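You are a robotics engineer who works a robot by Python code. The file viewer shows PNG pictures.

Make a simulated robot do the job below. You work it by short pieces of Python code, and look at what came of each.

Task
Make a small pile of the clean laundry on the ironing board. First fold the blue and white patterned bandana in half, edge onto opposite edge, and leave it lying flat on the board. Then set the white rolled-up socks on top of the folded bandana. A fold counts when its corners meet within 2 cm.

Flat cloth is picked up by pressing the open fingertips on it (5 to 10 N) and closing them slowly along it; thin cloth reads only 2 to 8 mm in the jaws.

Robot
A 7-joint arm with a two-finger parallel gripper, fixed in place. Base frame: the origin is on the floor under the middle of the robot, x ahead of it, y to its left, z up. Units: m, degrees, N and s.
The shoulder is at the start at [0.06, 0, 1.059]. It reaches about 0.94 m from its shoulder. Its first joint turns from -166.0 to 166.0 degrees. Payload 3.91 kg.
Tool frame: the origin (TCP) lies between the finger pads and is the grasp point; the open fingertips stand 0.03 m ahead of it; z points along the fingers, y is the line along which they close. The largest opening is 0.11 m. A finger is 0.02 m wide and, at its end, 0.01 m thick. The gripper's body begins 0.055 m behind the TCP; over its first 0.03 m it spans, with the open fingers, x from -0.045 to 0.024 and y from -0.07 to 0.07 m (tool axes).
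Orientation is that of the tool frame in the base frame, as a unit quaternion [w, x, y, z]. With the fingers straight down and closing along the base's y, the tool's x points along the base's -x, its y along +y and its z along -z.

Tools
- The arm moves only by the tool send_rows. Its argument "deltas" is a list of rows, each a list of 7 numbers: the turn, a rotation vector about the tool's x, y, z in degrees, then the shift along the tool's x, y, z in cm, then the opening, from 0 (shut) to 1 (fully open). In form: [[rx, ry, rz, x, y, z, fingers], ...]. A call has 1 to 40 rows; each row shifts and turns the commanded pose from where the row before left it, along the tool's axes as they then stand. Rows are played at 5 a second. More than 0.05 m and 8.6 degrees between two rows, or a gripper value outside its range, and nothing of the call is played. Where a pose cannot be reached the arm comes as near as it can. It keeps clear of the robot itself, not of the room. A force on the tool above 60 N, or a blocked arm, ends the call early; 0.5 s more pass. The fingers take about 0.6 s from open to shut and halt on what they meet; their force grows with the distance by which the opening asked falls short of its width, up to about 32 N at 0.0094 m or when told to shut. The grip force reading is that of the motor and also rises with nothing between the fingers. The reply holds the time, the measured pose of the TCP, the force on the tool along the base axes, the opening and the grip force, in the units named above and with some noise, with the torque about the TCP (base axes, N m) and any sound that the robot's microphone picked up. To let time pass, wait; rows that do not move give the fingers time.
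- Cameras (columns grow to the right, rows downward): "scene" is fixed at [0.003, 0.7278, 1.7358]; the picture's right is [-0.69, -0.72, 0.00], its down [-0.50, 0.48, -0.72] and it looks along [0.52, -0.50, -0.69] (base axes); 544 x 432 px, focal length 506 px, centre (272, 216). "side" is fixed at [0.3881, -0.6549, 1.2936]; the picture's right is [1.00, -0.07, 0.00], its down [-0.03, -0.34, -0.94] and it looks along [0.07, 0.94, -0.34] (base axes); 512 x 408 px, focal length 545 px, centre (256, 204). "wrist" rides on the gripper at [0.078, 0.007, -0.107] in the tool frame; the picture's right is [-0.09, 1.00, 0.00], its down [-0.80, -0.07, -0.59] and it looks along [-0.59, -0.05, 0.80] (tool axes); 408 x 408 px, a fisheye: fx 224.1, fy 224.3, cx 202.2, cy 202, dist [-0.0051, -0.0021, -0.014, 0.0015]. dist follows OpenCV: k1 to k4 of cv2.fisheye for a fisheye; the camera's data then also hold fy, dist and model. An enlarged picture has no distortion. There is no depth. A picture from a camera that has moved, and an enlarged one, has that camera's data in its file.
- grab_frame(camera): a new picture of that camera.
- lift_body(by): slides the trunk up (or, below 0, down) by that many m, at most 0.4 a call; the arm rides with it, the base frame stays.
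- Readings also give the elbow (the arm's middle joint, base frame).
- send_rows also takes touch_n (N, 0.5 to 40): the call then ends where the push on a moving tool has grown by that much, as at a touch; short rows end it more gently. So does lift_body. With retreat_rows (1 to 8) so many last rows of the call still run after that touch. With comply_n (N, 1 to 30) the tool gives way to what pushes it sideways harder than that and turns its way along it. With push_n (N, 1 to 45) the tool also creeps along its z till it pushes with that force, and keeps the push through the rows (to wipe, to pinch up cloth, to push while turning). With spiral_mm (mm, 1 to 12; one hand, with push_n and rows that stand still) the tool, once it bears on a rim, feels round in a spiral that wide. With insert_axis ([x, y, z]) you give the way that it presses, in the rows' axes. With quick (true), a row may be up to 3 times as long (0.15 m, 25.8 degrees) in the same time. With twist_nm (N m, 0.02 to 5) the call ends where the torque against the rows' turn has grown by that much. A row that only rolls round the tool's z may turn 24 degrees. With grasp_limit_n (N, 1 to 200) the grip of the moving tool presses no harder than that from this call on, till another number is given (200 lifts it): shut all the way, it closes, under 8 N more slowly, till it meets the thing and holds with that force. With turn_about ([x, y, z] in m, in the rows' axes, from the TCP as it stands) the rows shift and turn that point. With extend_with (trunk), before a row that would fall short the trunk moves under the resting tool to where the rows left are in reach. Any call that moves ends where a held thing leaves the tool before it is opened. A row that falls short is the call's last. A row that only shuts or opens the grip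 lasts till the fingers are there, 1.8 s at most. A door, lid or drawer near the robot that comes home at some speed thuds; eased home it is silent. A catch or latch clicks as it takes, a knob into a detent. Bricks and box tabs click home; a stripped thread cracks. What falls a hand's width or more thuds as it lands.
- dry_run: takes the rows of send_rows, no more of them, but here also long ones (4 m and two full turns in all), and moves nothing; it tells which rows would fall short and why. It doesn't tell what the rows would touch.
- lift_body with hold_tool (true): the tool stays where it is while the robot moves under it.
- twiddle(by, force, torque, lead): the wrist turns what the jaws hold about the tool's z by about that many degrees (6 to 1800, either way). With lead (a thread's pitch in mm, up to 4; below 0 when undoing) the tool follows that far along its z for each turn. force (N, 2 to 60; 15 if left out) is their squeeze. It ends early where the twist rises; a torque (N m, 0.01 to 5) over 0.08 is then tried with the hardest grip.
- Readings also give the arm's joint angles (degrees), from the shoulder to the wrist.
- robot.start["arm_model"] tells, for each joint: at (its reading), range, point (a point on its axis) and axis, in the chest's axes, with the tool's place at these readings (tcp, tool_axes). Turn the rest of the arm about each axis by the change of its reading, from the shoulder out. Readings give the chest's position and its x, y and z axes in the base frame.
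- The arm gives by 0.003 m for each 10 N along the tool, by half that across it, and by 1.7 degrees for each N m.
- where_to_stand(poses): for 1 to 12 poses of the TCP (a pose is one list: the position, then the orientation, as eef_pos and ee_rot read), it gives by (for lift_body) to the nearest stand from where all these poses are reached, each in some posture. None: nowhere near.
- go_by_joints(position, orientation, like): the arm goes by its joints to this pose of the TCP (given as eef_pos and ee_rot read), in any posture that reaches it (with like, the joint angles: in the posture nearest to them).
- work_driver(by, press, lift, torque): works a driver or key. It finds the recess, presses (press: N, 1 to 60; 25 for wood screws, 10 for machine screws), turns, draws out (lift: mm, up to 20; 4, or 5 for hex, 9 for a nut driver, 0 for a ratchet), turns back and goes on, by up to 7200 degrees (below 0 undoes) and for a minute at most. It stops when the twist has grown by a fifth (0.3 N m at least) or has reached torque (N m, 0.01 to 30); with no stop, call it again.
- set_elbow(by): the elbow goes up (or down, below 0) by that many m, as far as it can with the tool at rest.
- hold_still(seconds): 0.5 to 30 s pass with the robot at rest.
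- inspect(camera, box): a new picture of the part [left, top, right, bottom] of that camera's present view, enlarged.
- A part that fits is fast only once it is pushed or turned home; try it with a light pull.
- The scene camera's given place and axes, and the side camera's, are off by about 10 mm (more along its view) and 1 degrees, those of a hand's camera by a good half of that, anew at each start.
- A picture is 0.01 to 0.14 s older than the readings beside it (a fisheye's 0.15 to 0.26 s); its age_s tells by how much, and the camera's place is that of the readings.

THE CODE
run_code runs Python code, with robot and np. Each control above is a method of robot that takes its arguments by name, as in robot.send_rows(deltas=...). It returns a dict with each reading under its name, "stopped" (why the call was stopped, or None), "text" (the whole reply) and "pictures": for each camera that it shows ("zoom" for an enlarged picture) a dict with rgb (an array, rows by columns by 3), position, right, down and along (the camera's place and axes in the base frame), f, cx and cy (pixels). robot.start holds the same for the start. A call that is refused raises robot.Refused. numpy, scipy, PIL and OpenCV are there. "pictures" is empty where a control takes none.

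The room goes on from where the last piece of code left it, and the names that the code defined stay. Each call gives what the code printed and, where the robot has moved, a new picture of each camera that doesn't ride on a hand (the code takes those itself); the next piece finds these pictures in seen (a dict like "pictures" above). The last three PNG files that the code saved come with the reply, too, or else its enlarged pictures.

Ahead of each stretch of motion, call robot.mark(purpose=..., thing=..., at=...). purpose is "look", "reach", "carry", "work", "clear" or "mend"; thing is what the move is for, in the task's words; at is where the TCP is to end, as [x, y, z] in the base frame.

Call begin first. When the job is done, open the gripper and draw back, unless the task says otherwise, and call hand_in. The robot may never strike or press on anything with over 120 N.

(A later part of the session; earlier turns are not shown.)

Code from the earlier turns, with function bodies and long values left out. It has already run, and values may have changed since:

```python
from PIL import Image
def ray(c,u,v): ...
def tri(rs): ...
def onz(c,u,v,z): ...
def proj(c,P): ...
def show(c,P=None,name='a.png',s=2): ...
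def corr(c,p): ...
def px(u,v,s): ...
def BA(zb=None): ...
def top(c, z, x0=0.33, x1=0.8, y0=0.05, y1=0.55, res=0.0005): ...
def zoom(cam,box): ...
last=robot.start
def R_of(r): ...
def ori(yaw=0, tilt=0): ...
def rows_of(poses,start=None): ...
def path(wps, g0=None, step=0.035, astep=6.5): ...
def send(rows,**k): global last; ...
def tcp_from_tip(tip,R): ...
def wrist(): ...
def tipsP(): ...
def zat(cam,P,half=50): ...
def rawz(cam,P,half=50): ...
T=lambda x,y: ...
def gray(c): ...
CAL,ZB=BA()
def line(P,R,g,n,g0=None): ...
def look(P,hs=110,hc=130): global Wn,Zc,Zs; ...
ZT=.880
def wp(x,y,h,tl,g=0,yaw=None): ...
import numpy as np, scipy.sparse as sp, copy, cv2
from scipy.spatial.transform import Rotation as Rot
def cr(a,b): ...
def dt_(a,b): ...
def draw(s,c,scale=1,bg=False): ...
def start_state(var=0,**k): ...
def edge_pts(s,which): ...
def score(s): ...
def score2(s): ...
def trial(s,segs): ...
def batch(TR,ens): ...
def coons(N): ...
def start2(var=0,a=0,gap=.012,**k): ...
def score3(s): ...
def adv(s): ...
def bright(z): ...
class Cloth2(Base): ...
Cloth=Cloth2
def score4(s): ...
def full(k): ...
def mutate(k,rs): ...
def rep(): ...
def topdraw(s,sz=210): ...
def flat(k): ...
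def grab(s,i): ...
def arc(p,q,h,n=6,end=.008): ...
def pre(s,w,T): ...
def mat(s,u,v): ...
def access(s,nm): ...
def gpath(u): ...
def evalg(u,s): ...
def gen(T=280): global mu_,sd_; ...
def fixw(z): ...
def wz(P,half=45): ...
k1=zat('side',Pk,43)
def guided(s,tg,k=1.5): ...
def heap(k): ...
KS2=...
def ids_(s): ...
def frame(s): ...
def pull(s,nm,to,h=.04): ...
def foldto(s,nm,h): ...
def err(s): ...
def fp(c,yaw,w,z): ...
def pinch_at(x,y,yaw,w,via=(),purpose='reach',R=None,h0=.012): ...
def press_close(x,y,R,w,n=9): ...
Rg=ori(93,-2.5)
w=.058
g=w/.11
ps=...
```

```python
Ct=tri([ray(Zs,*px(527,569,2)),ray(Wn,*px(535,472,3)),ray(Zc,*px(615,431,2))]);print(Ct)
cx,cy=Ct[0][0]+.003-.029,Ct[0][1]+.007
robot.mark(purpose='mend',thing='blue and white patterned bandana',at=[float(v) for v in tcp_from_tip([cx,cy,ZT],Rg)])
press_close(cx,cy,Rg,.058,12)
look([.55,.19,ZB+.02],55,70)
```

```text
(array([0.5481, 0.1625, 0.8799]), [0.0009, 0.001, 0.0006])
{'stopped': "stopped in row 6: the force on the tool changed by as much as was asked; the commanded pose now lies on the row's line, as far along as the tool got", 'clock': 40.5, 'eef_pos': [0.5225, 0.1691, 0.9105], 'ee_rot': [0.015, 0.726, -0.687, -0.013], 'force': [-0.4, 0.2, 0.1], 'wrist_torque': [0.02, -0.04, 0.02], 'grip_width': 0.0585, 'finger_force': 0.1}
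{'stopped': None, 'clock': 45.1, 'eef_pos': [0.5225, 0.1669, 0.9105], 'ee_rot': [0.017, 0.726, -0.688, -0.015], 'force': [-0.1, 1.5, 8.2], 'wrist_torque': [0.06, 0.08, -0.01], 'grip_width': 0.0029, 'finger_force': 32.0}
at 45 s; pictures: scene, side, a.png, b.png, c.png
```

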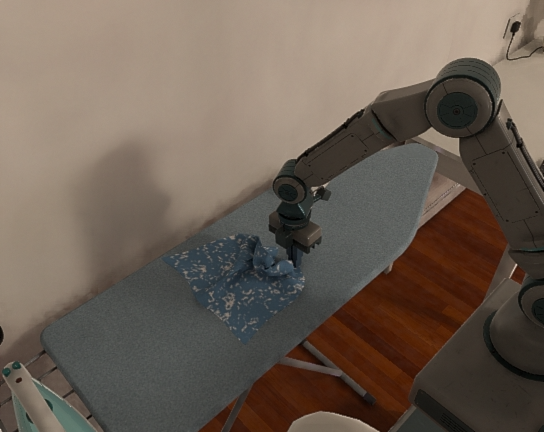

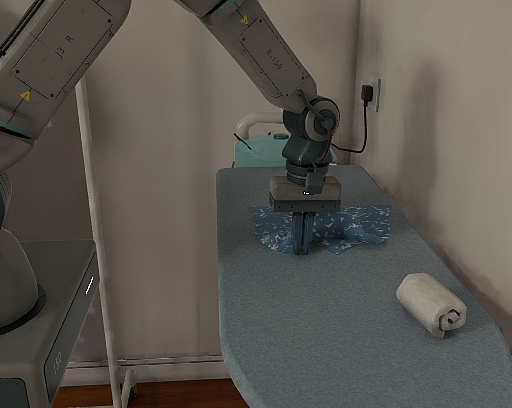

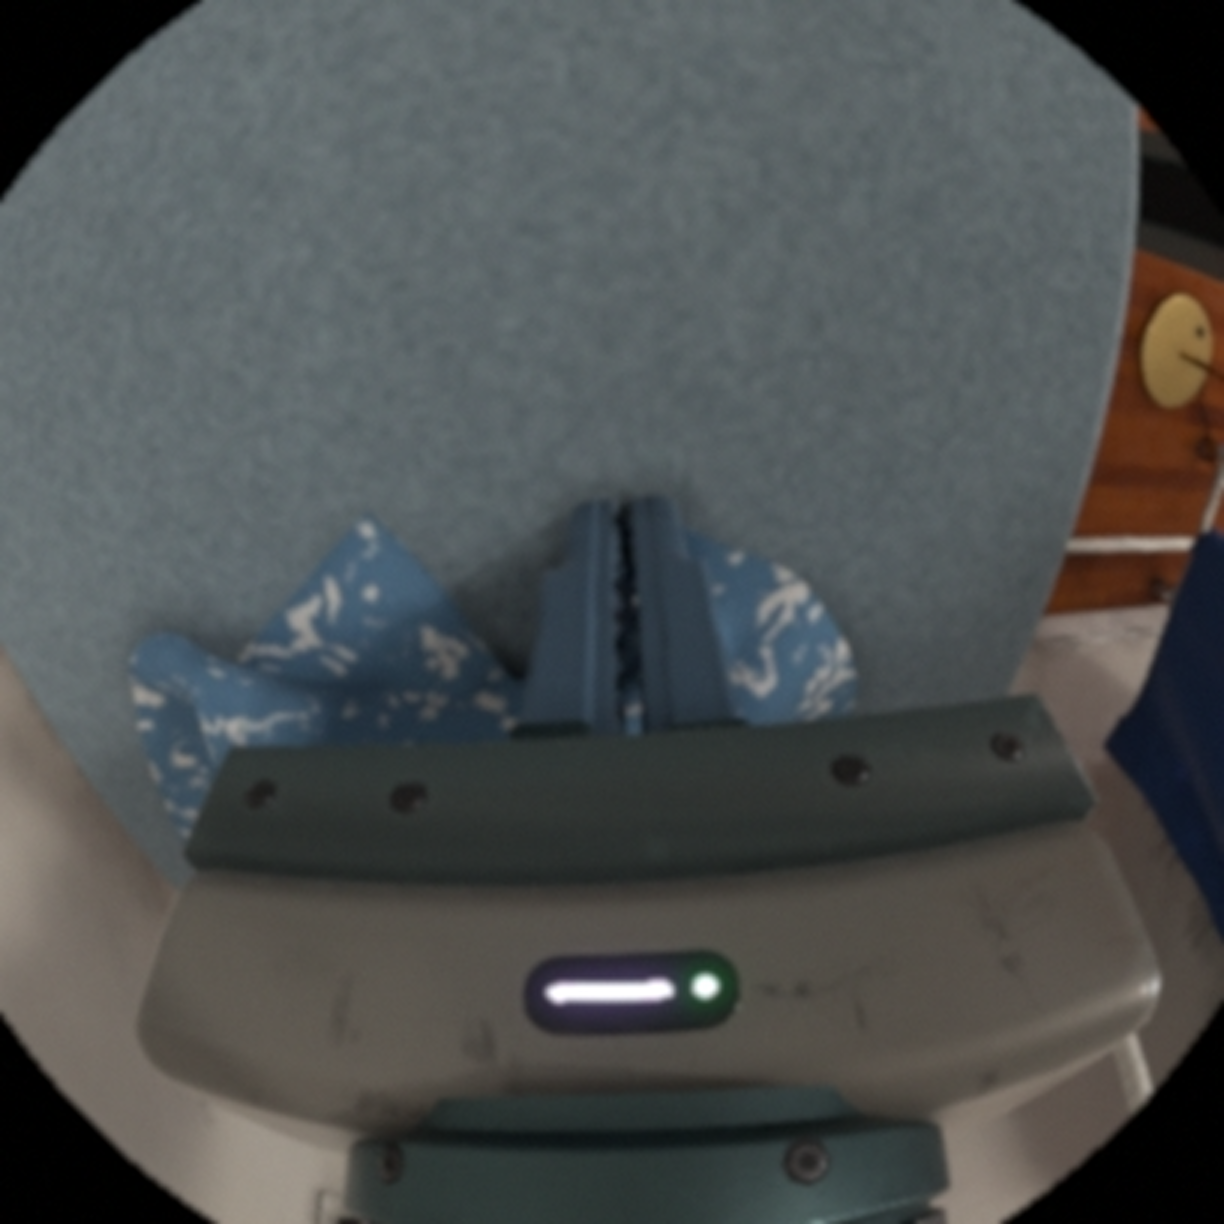

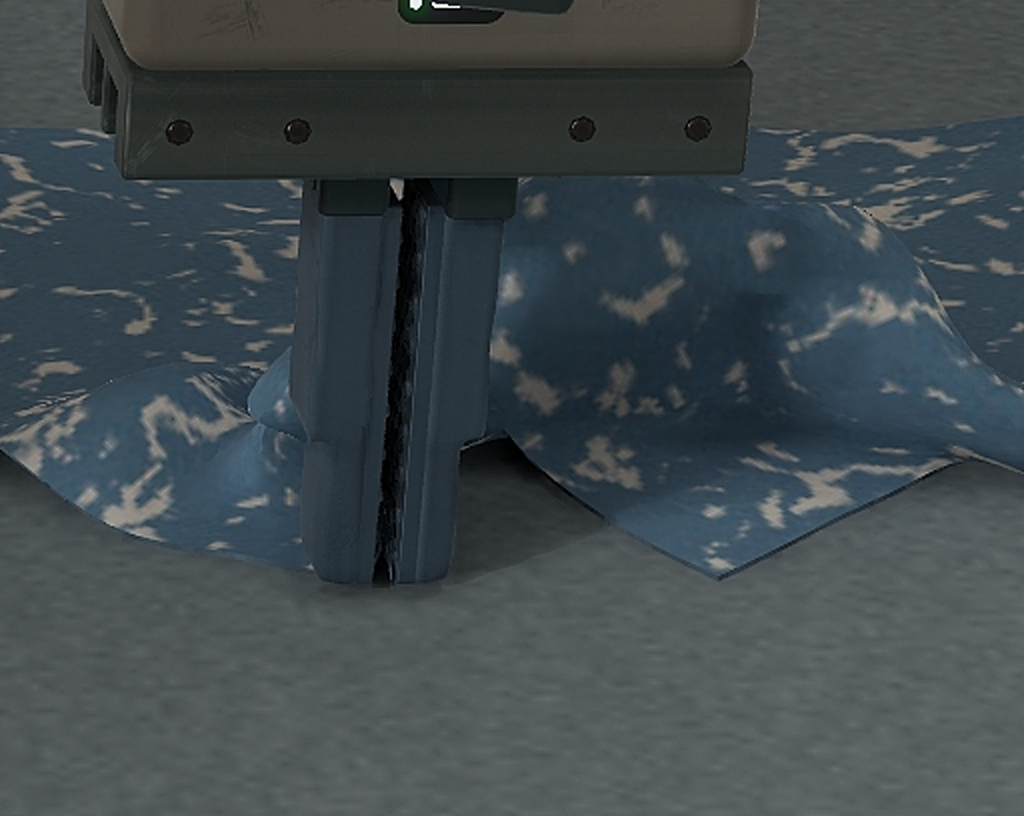

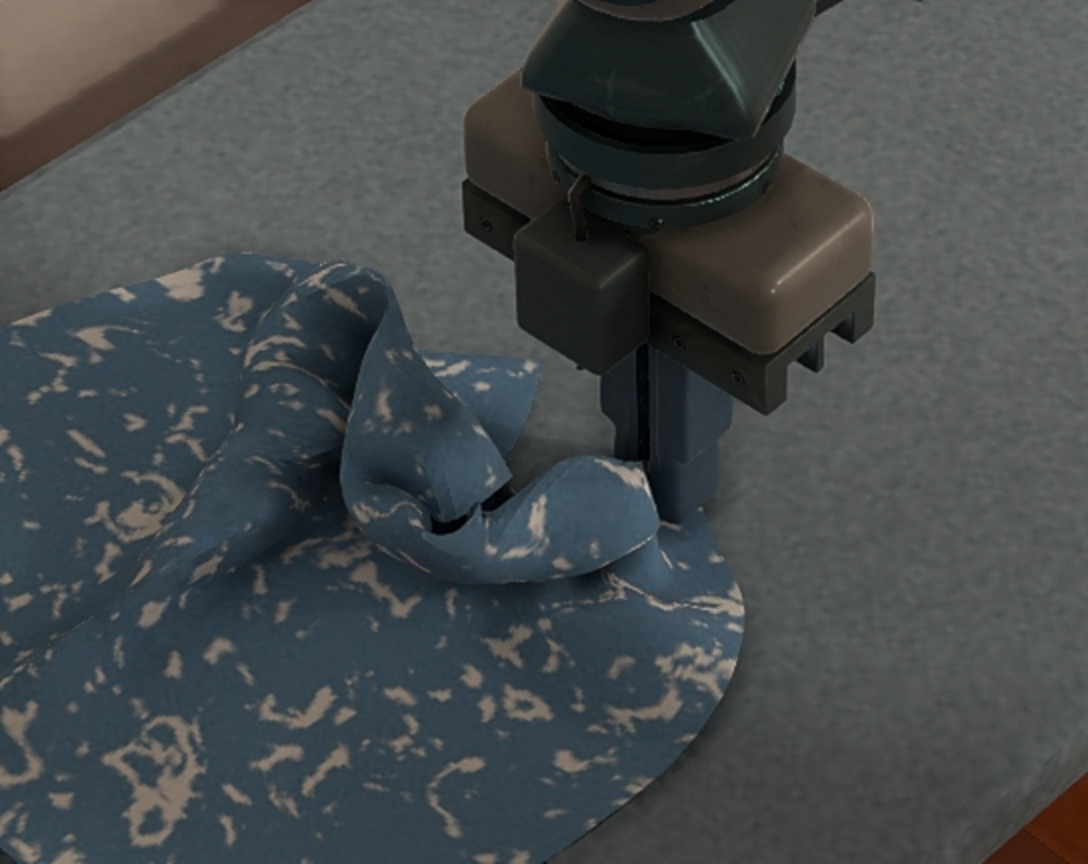

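```python
ws=[wp(.51,.165,.03,-2,0,85),wp(.46,.155,.045,-3,0,45),wp(.41,.15,.04,-5,0,0)]
r=rows_of(path(ws,g0=0,step=.015,astep=6.5));t=robot.dry_run(deltas=r)['text'];print(t,len(r))
assert 'every row' in t
robot.mark(purpose='mend',thing='blue and white patterned bandana',at=[float(v) for v in ws[-1][0]])
send(r);print(last['joint angles'],last['elbow'])
look([.55,.23,ZB+.02],105,120)
```

```text
every row is in reach 18
{'stopped': None, 'clock': 49.1, 'eef_pos': [0.4095, 0.1483, 0.9469], 'ee_rot': [0.003, 0.0, 0.999, 0.043], 'force': [-0.2, 0.8, -0.8], 'wrist_torque': [0.0, -0.01, 0.05], 'grip_width': 0.0029, 'finger_force': 32.0}
[-27.4, 15.9, -7.5, 128.9, 11.8, 33.9, 10.4] [0.1871, 0.0605, 1.4118]
at 49 s; pictures: scene, side, a.png, b.png, c.png
```

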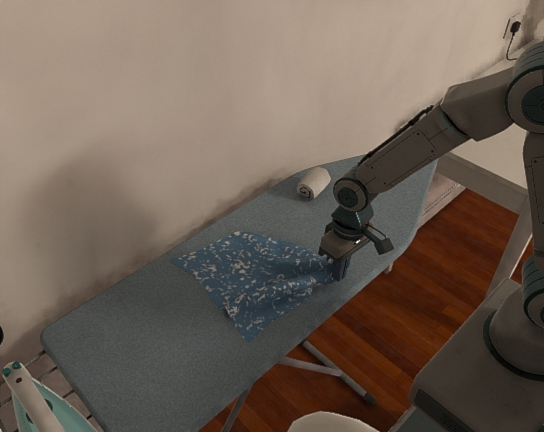

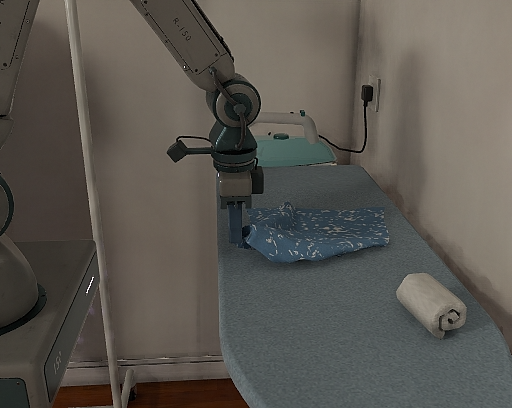

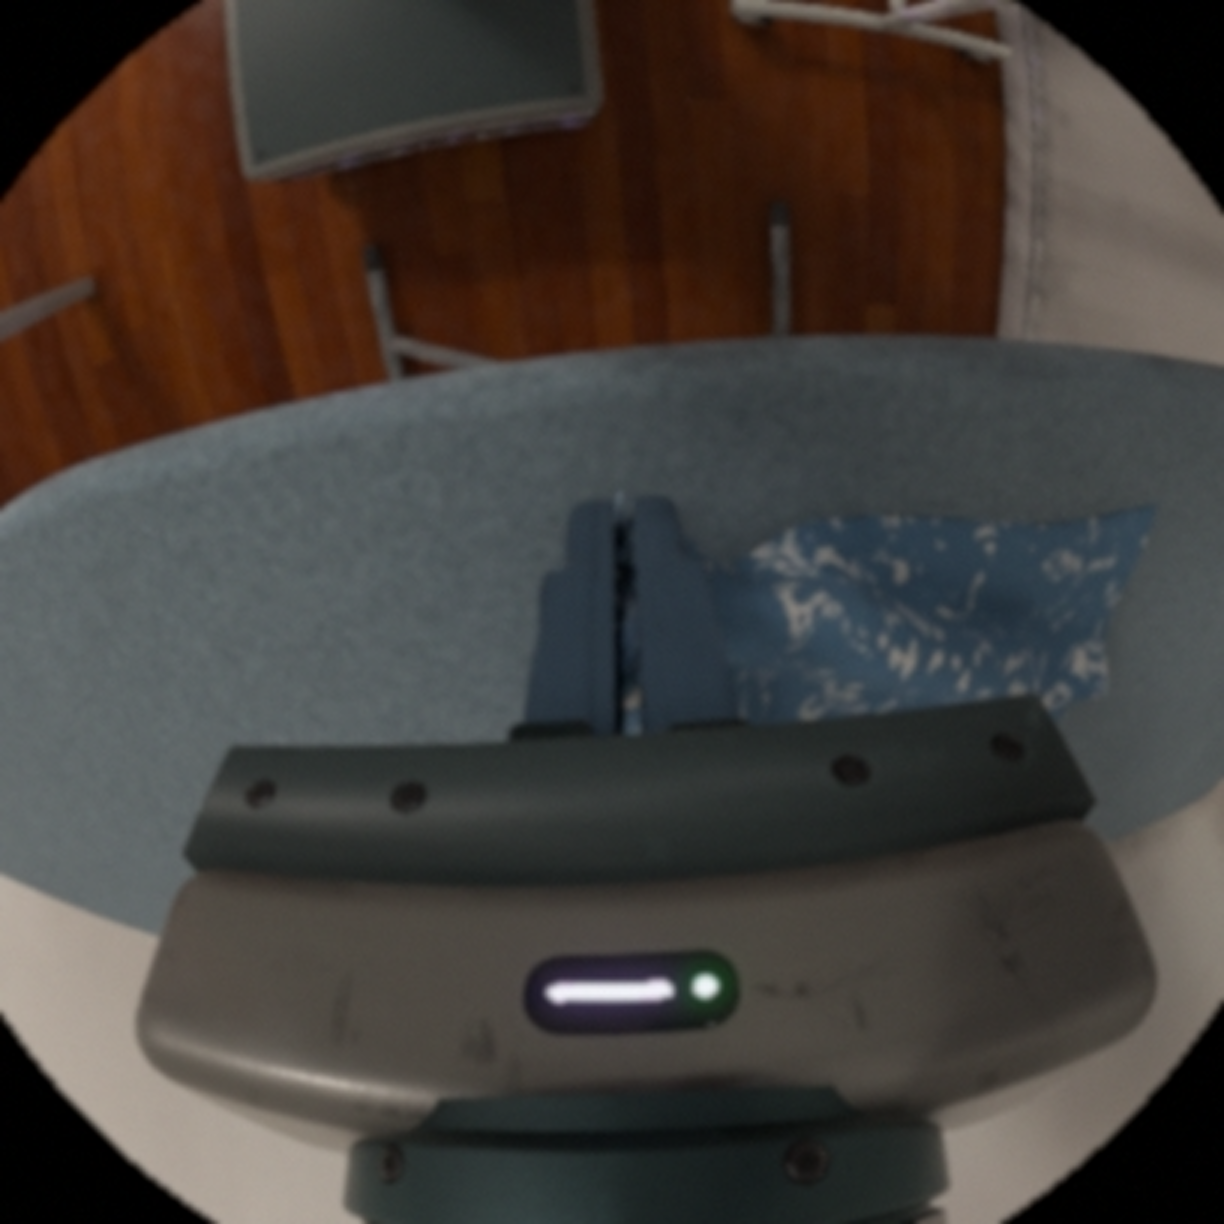

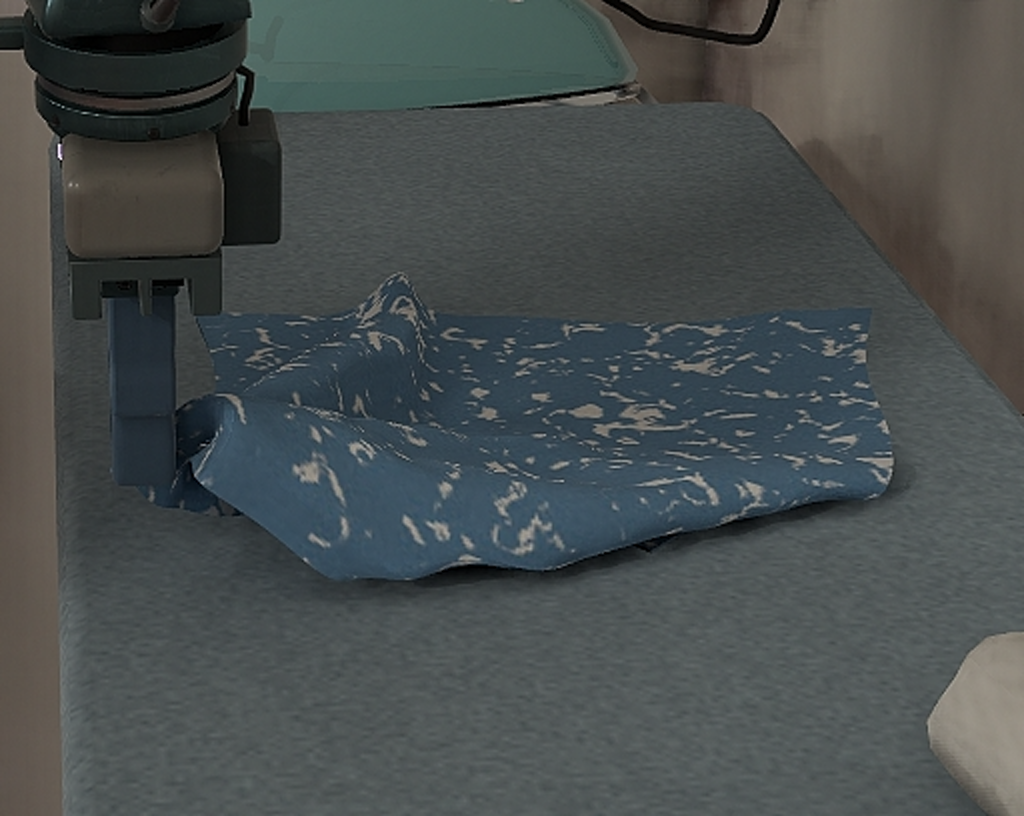

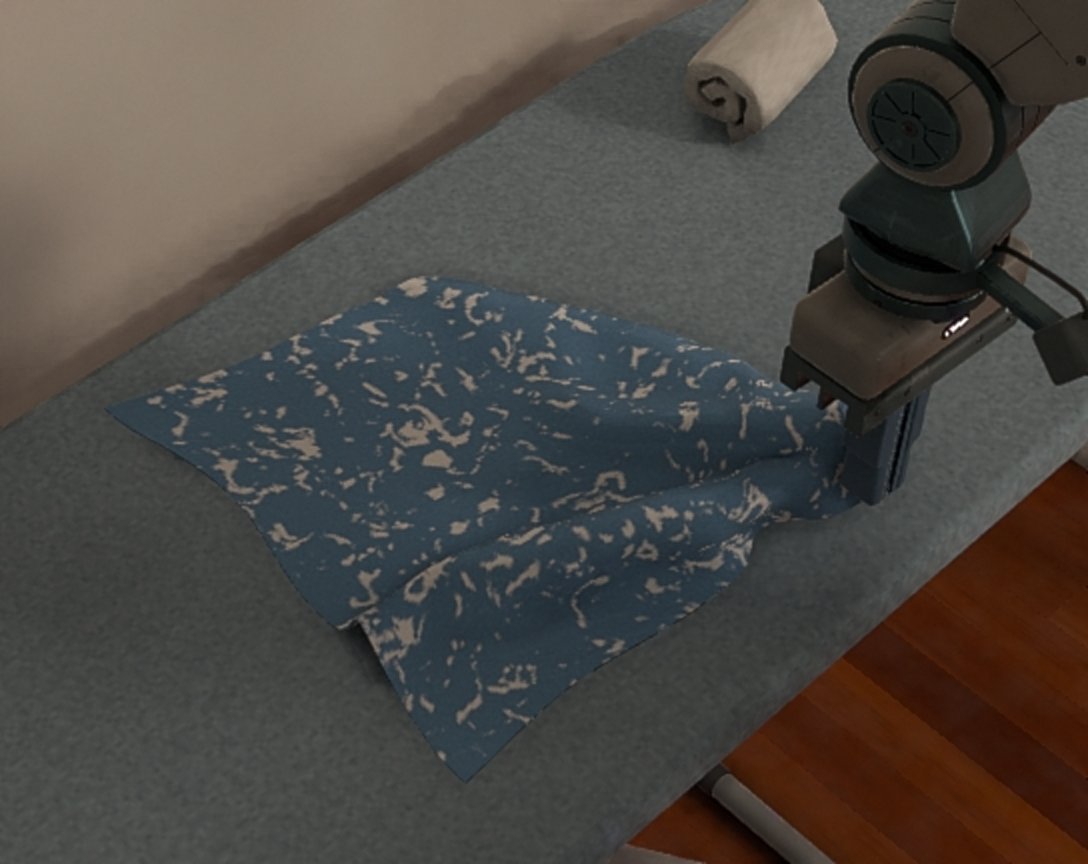

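```python
obs6=(Zs,Zc,Wn)
A6=onz(Zc,*px(106,409,2),ZB);D6=onz(Zc,*px(467,782,2),ZB);print(A6,D6,np.linalg.norm(A6-D6))
RK=tri([ray(Zs,*px(402,273,2)),ray(Zc,*px(358,620,2))]);print('ruck',RK)
print('M2',tri([ray(Zs,*px(893,475,2)),ray(Zc,*px(420,277,2))]),'B?',onz(Zs,*px(648,552,2),ZB))
Image.fromarray(top(Zc,ZB,.33,.8,.0,.5)).save('a.png')
show(bright(zat('side',[.44,.16,.91],43)),None,'b.png');show(bright(zat('scene',[.44,.19,.91],45)),None,'c.png')
```

```text
[0.7271 0.3662 0.8791] [0.4396 0.3782 0.8791] 0.28774547763329544
ruck (array([0.5261, 0.3663, 0.9002]), [0.0001, 0.0001])
M2 (array([0.6847, 0.1934, 0.8838]), [0.0004, 0.0004]) B? [0.5843 0.1482 0.8791]
at 49 s; pictures: a.png, b.png, c.png
```

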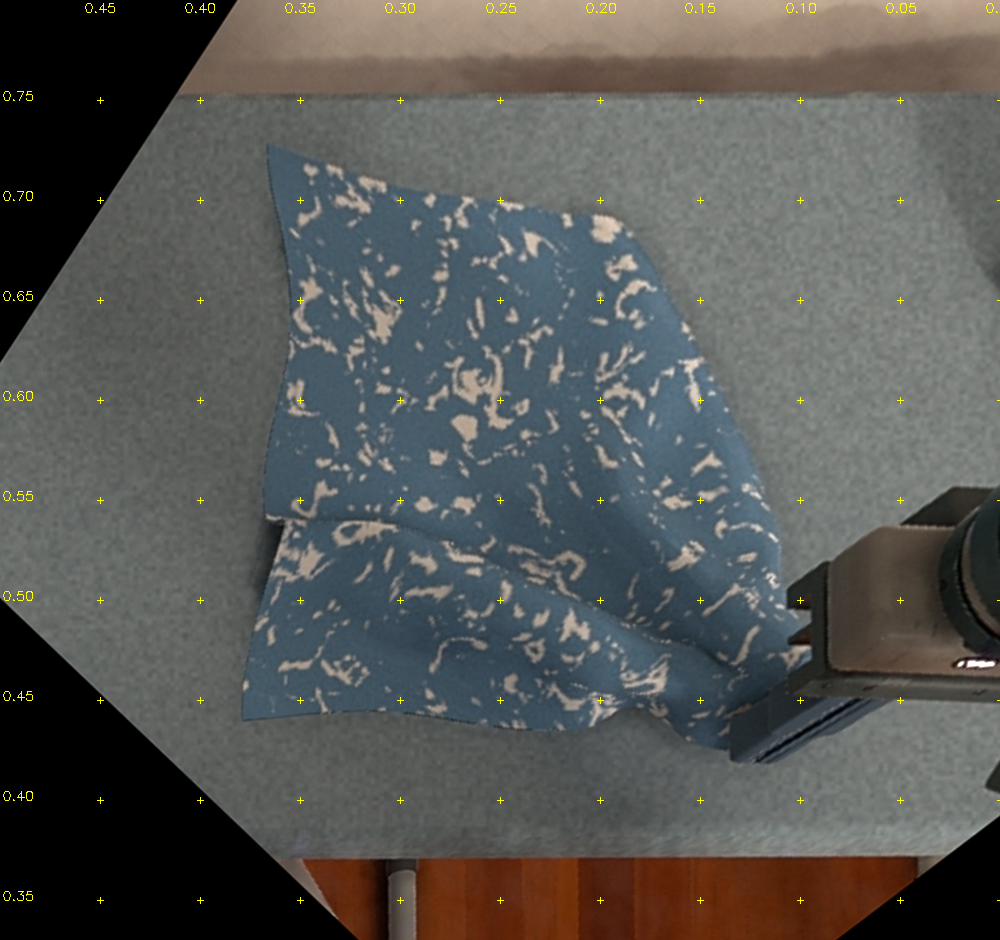

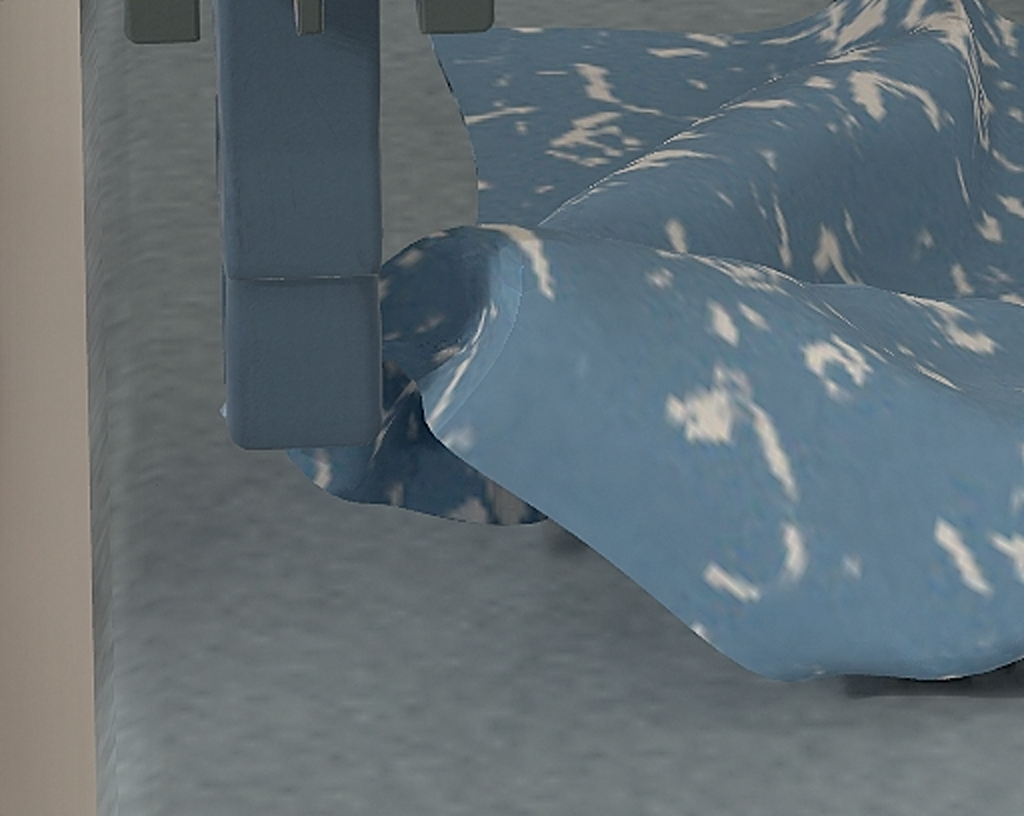

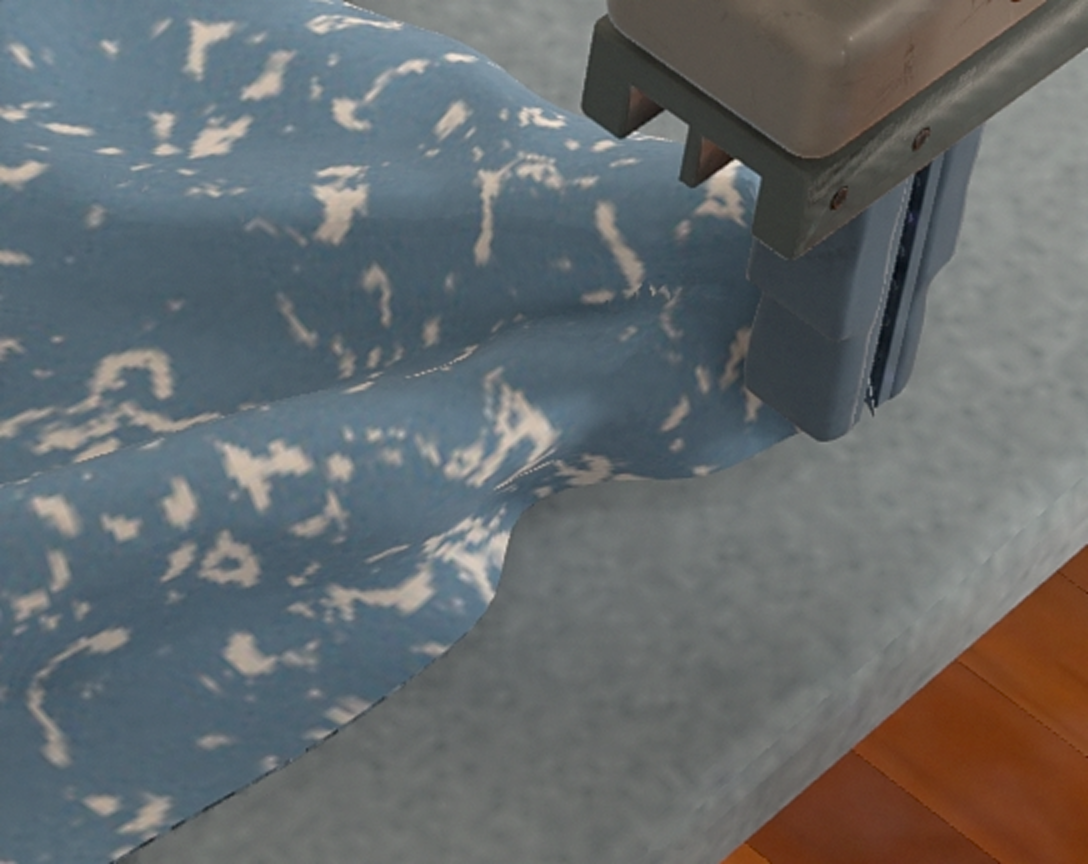

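```python
def cgrip(s):
    N=s.N;h=s.h;t=np.array([-.011,0,.006]);a=np.radians(42);eu=np.array([np.cos(a),0,np.sin(a)]);ev=np.array([np.sin(a),0,-np.cos(a)])
    return [0,N,1],[t,t+h*eu,t+h*ev]
def state6(k):
    s=Cloth(**{a:b for a,b in k.items() if a not in('var','a','gap')});N=s.N;x=s.x
    x[:]=Rot.from_euler('z',-4,degrees=True).apply(x-x[-1])+[A6[0],A6[1],0]
    # B flap tucked under along the line from M2
    p=np.array([.687,.187]);d=np.array([.50,.105])-p;d/=np.linalg.norm(d);n=np.array([-d[1],d[0]]);q=(x[:,:2]-p)@n;r=.006
    q0=q+np.pi*r/2;th=np.clip(q0/r,0,np.pi);qn=np.where(q0<0,q0,r*np.sin(th)-np.maximum(q0-np.pi*r,0))
    x[:,:2]+=np.outer(qn-q0,n);x[:,2]=r+r*np.cos(th)
    w=np.clip((.535-.25*(.366-x[:,1])-x[:,0])/.08+.5,0,1)*(x[:,1]>.15);x[:,0]+=.0155*w;x[:,2]+=.021*np.sin(np.pi*w)**2
    guided(s,dict(A=[*A6[:2],0],D=[*D6[:2],0],B=[.584,.152,0]),3)
    ids,of=cgrip(s);s.pinch(ids,[.41,.151,.038],of,.8);s.wait(.3);s.guide=None;s.wait(.2);return s
S6=[state6(k) for k in KS2]
Image.fromarray(np.hstack([np.vstack([cv2.resize(c['rgb'],(272,216)) for c in obs6[:2]])]+[np.vstack([draw(s,c,.8) for c in obs6[:2]]) for s in S6])).save('c.png')
def cpath(xm,H,ye=.378,yw=-15,tl=45,fw=0):
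    return [([(xm+.005,.175,H*.75,5,0),(xm,.235+fw,H,22,yw*.3),(xm+.005,.31+fw,H*.82,38,yw*.7),((xm+.445)/2,.36+fw*.3,H*.42,tl,yw),(.445,ye,.01,tl,yw)],2.4)]
TR={'.41 .13':cpath(.41,.13),'.39 .13':cpath(.39,.13),'.44 .13':cpath(.44,.13),'.41 .10':cpath(.41,.10),'.42 .15':cpath(.42,.15)}
batch(TR,S6)
```

```text
.41 .13 [(1, 19), (2, 21), (0, 16), (1, 19), (0, 19), (1, 22)]
.39 .13 [(2, 19), (5, 19), (1, 17), (0, 19), (1, 19), (2, 22)]
.44 .13 [(0, 19), (1, 21), (0, 17), (0, 19), (0, 19), (1, 21)]
.41 .10 [(1, 19), (3, 21), (0, 17), (0, 19), (0, 19), (1, 21)]
.42 .15 [(1, 19), (3, 21), (0, 16), (1, 18), (2, 18), (4, 22)]
at 49 s; pictures: c.png, a.png
```

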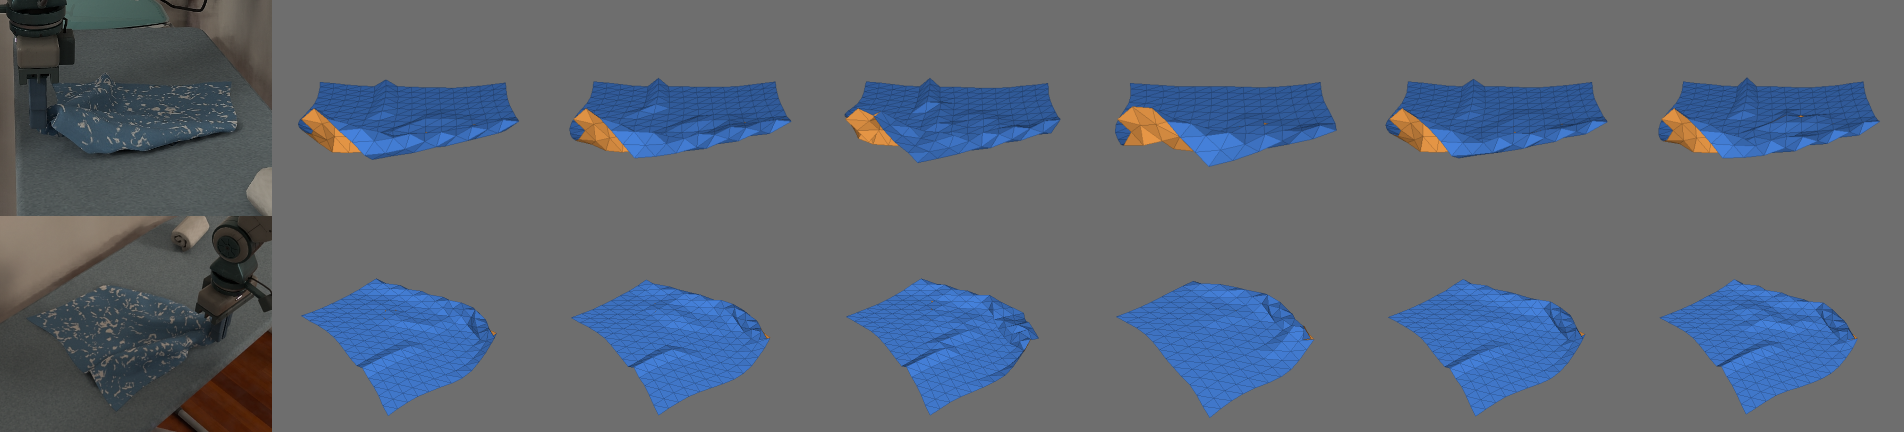

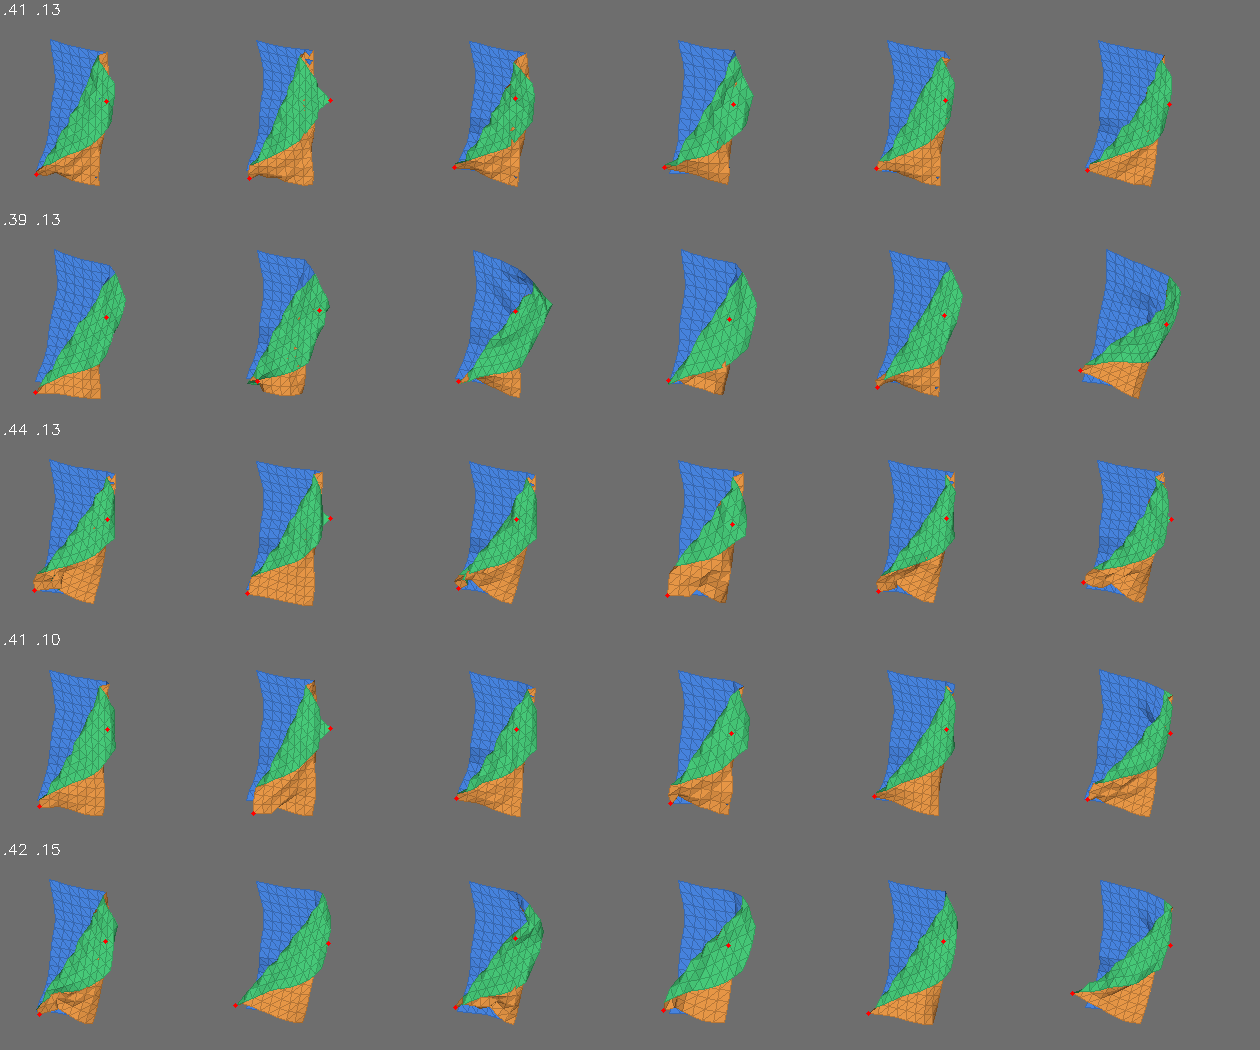

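```python
ws=[wp(.422,.177,.098,5,0,0),wp(.425,.237,.13,22,0,-4),wp(.43,.312,.105,38,0,-10)]
r=rows_of(path(ws,g0=0,step=.018,astep=5));t=robot.dry_run(deltas=r)['text'];print(t,len(r))
for tl,yw in((45,-15),(45,-25),(52,-15),(55,-25)):
    print(tl,yw,robot.dry_run(deltas=rows_of(path(ws+[wp(.44,.378,.012,tl,0,yw)],g0=0,step=.02,astep=5)))['text'][:160])
assert 'every row' in t
robot.mark(purpose='work',thing='blue and white patterned bandana',at=[float(v) for v in ws[-1][0]])
send(r);print(last['joint angles'],last['elbow'])
look([.55,.26,ZB+.03],105,120)
```

```text
every row is in reach 15
45 -15 every row is in reach
45 -25 every row is in reach
52 -15 every row is in reach
55 -25 would fall short: row 19, 20 (row 19: joint 6 at its end (1 is at the shoulder); short by 0.014 m and 2.0 degrees; no clear posture reaches the last pose from h
{'stopped': None, 'clock': 52.5, 'eef_pos': [0.4337, 0.3308, 1.0094], 'ee_rot': [-0.028, 0.083, 0.942, -0.324], 'force': [-0.4, -0.1, 0.0], 'wrist_torque': [0.04, 0.01, 0.02], 'grip_width': 0.0029, 'finger_force': 32.1}
[-56.2, 42.4, -11.8, 78.9, -12.7, 91.3, 58.5] [0.2237, 0.2284, 1.3159]
at 53 s; pictures: scene, side, a.png, b.png, c.png
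```

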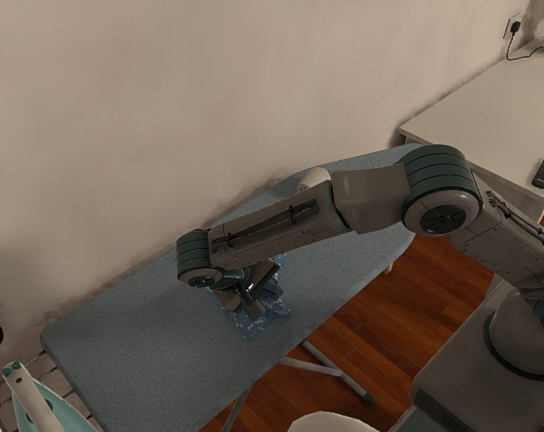

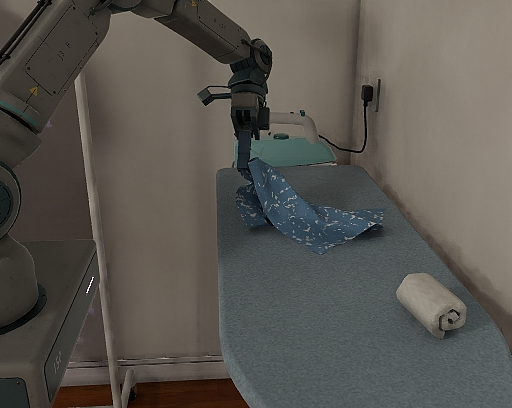

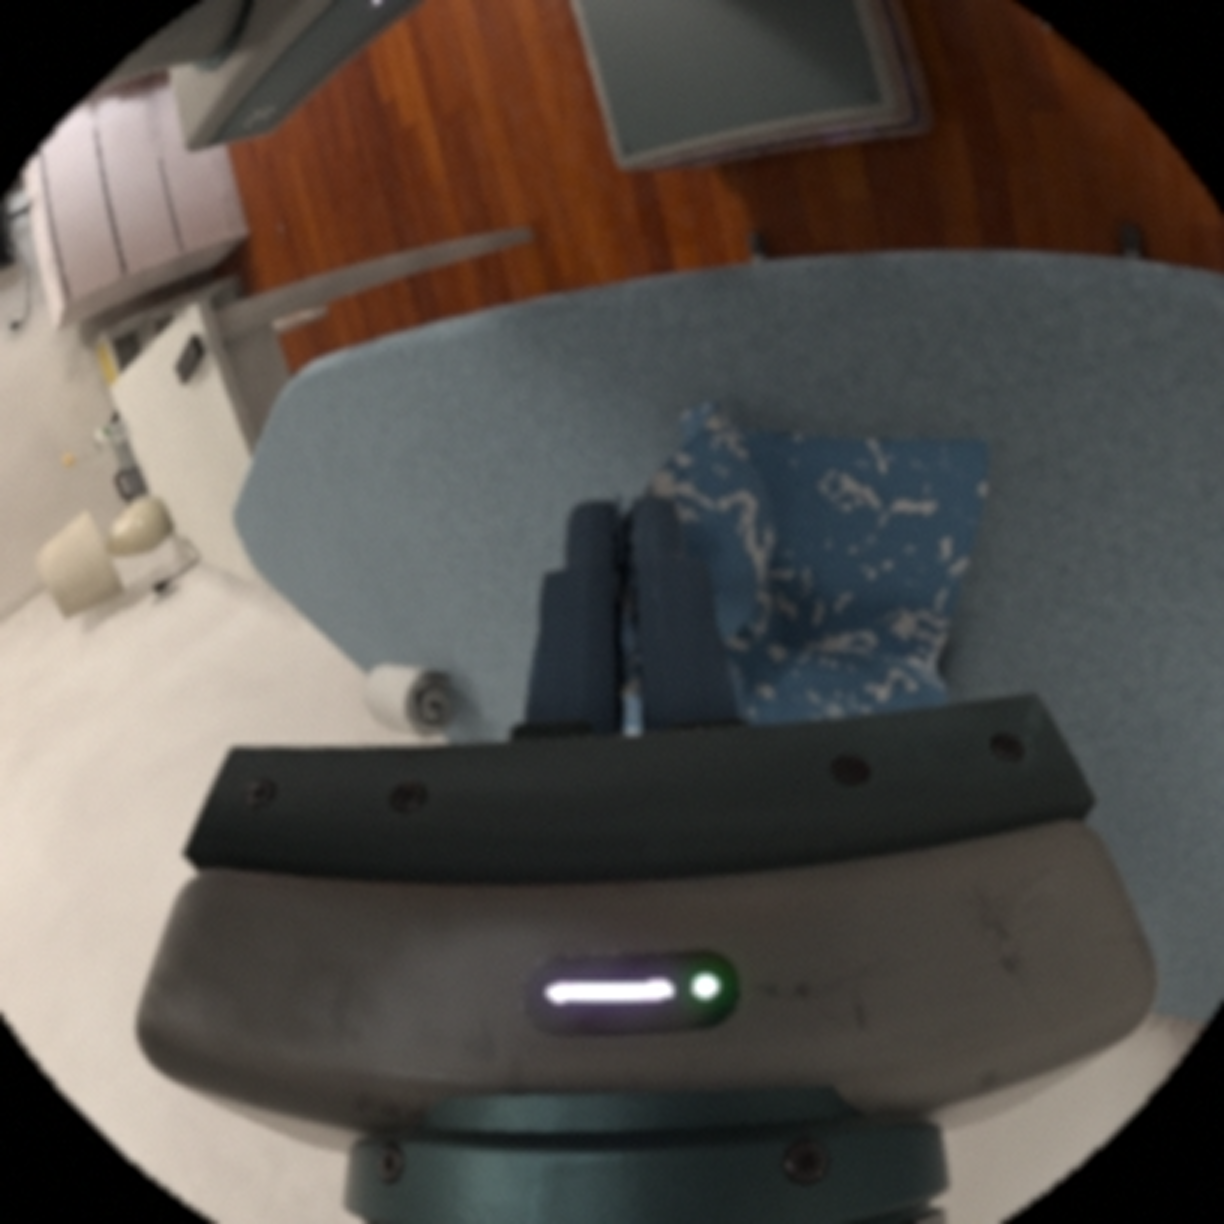

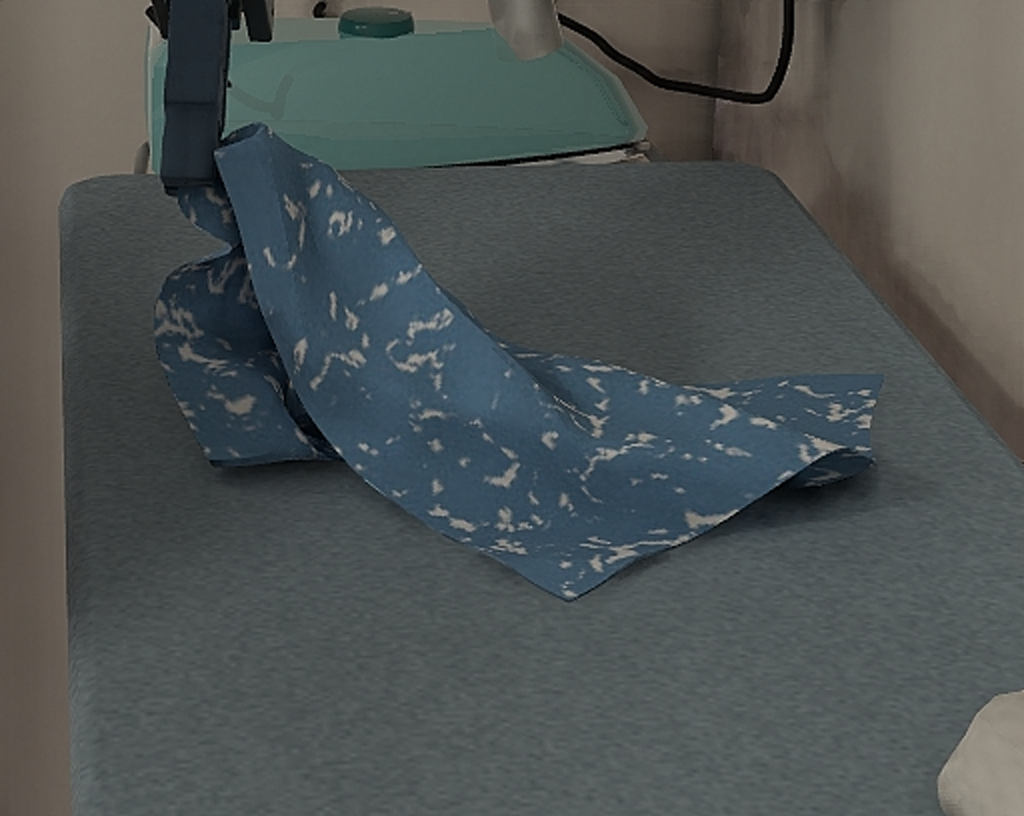

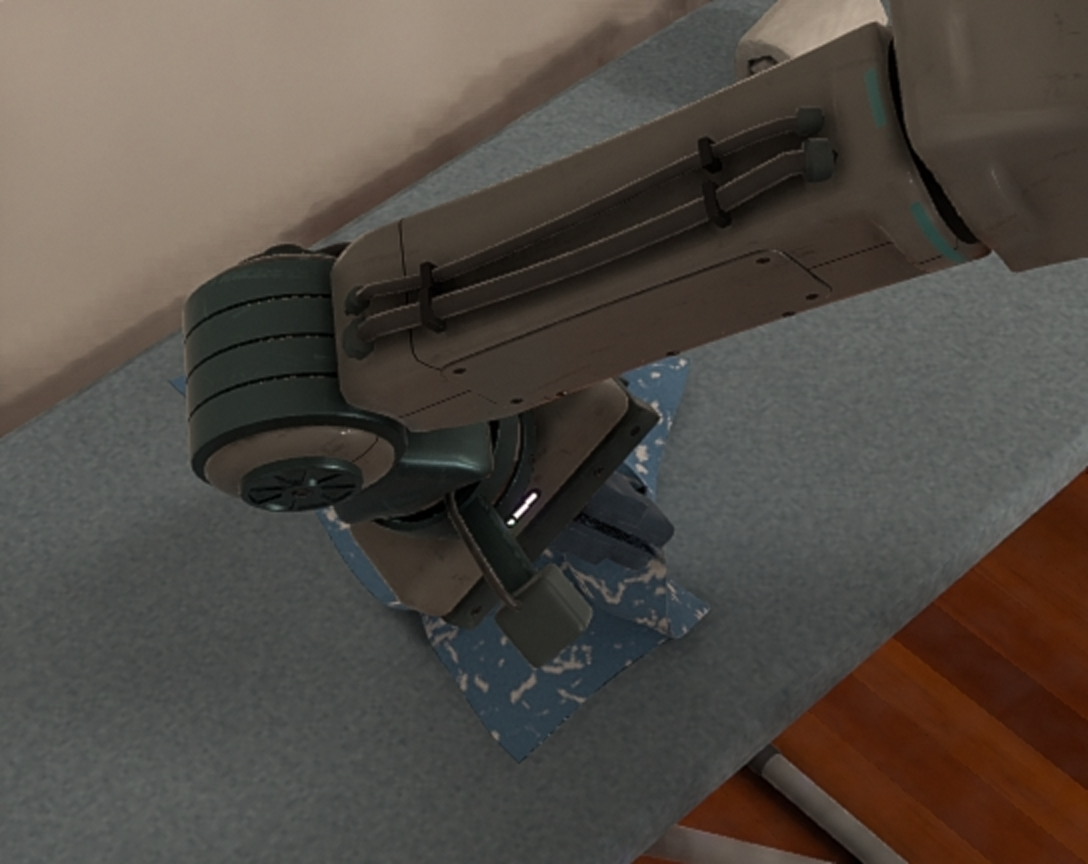

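```python
obs7=(Zs,Zc,Wn)
print('D',tri([ray(Zc,*px(520,763,2)),ray(Wn,*px(990,440,3))]),'A',onz(Zs,*px(884,375,2),ZB),'B',onz(Zs,*px(568,601,2),ZB))
print('fold',tri([ray(Zs,*px(211,463,2)),ray(Zc,*px(678,638,2))]))
print('bend',tri([ray(Zs,*px(156,330,2)),ray(Wn,*px(700,402,3))]),tri([ray(Zc,*px(710,608,2)),ray(Wn,*px(690,408,3))]),tri([ray(Zs,*px(211,463,2)),ray(Zc,*px(710,608,2))]))
a7=wz([.45,.29,.91],62);b7=zat('side',[.46,.28,.935],50);c7=zat('scene',[.44,.29,.91],45)
show(bright(a7),None,'a.png',2.5);show(bright(b7),None,'b.png');show(bright(c7),None,'c.png')
```

```text
D (array([0.441 , 0.376 , 0.8751]), [0.0007, 0.0007]) A [0.7262 0.3555 0.8791] B [0.5546 0.1577 0.8791]
fold (array([0.4371, 0.2825, 0.8802]), [0.0, 0.0])
bend (array([0.4166, 0.3004, 0.9293]), [0.0005, 0.0005]) (array([0.4314, 0.2681, 0.8916]), [0.002, 0.002]) (array([0.4356, 0.2643, 0.8881]), [0.0006, 0.0006])
at 53 s; pictures: a.png, b.png, c.png
```

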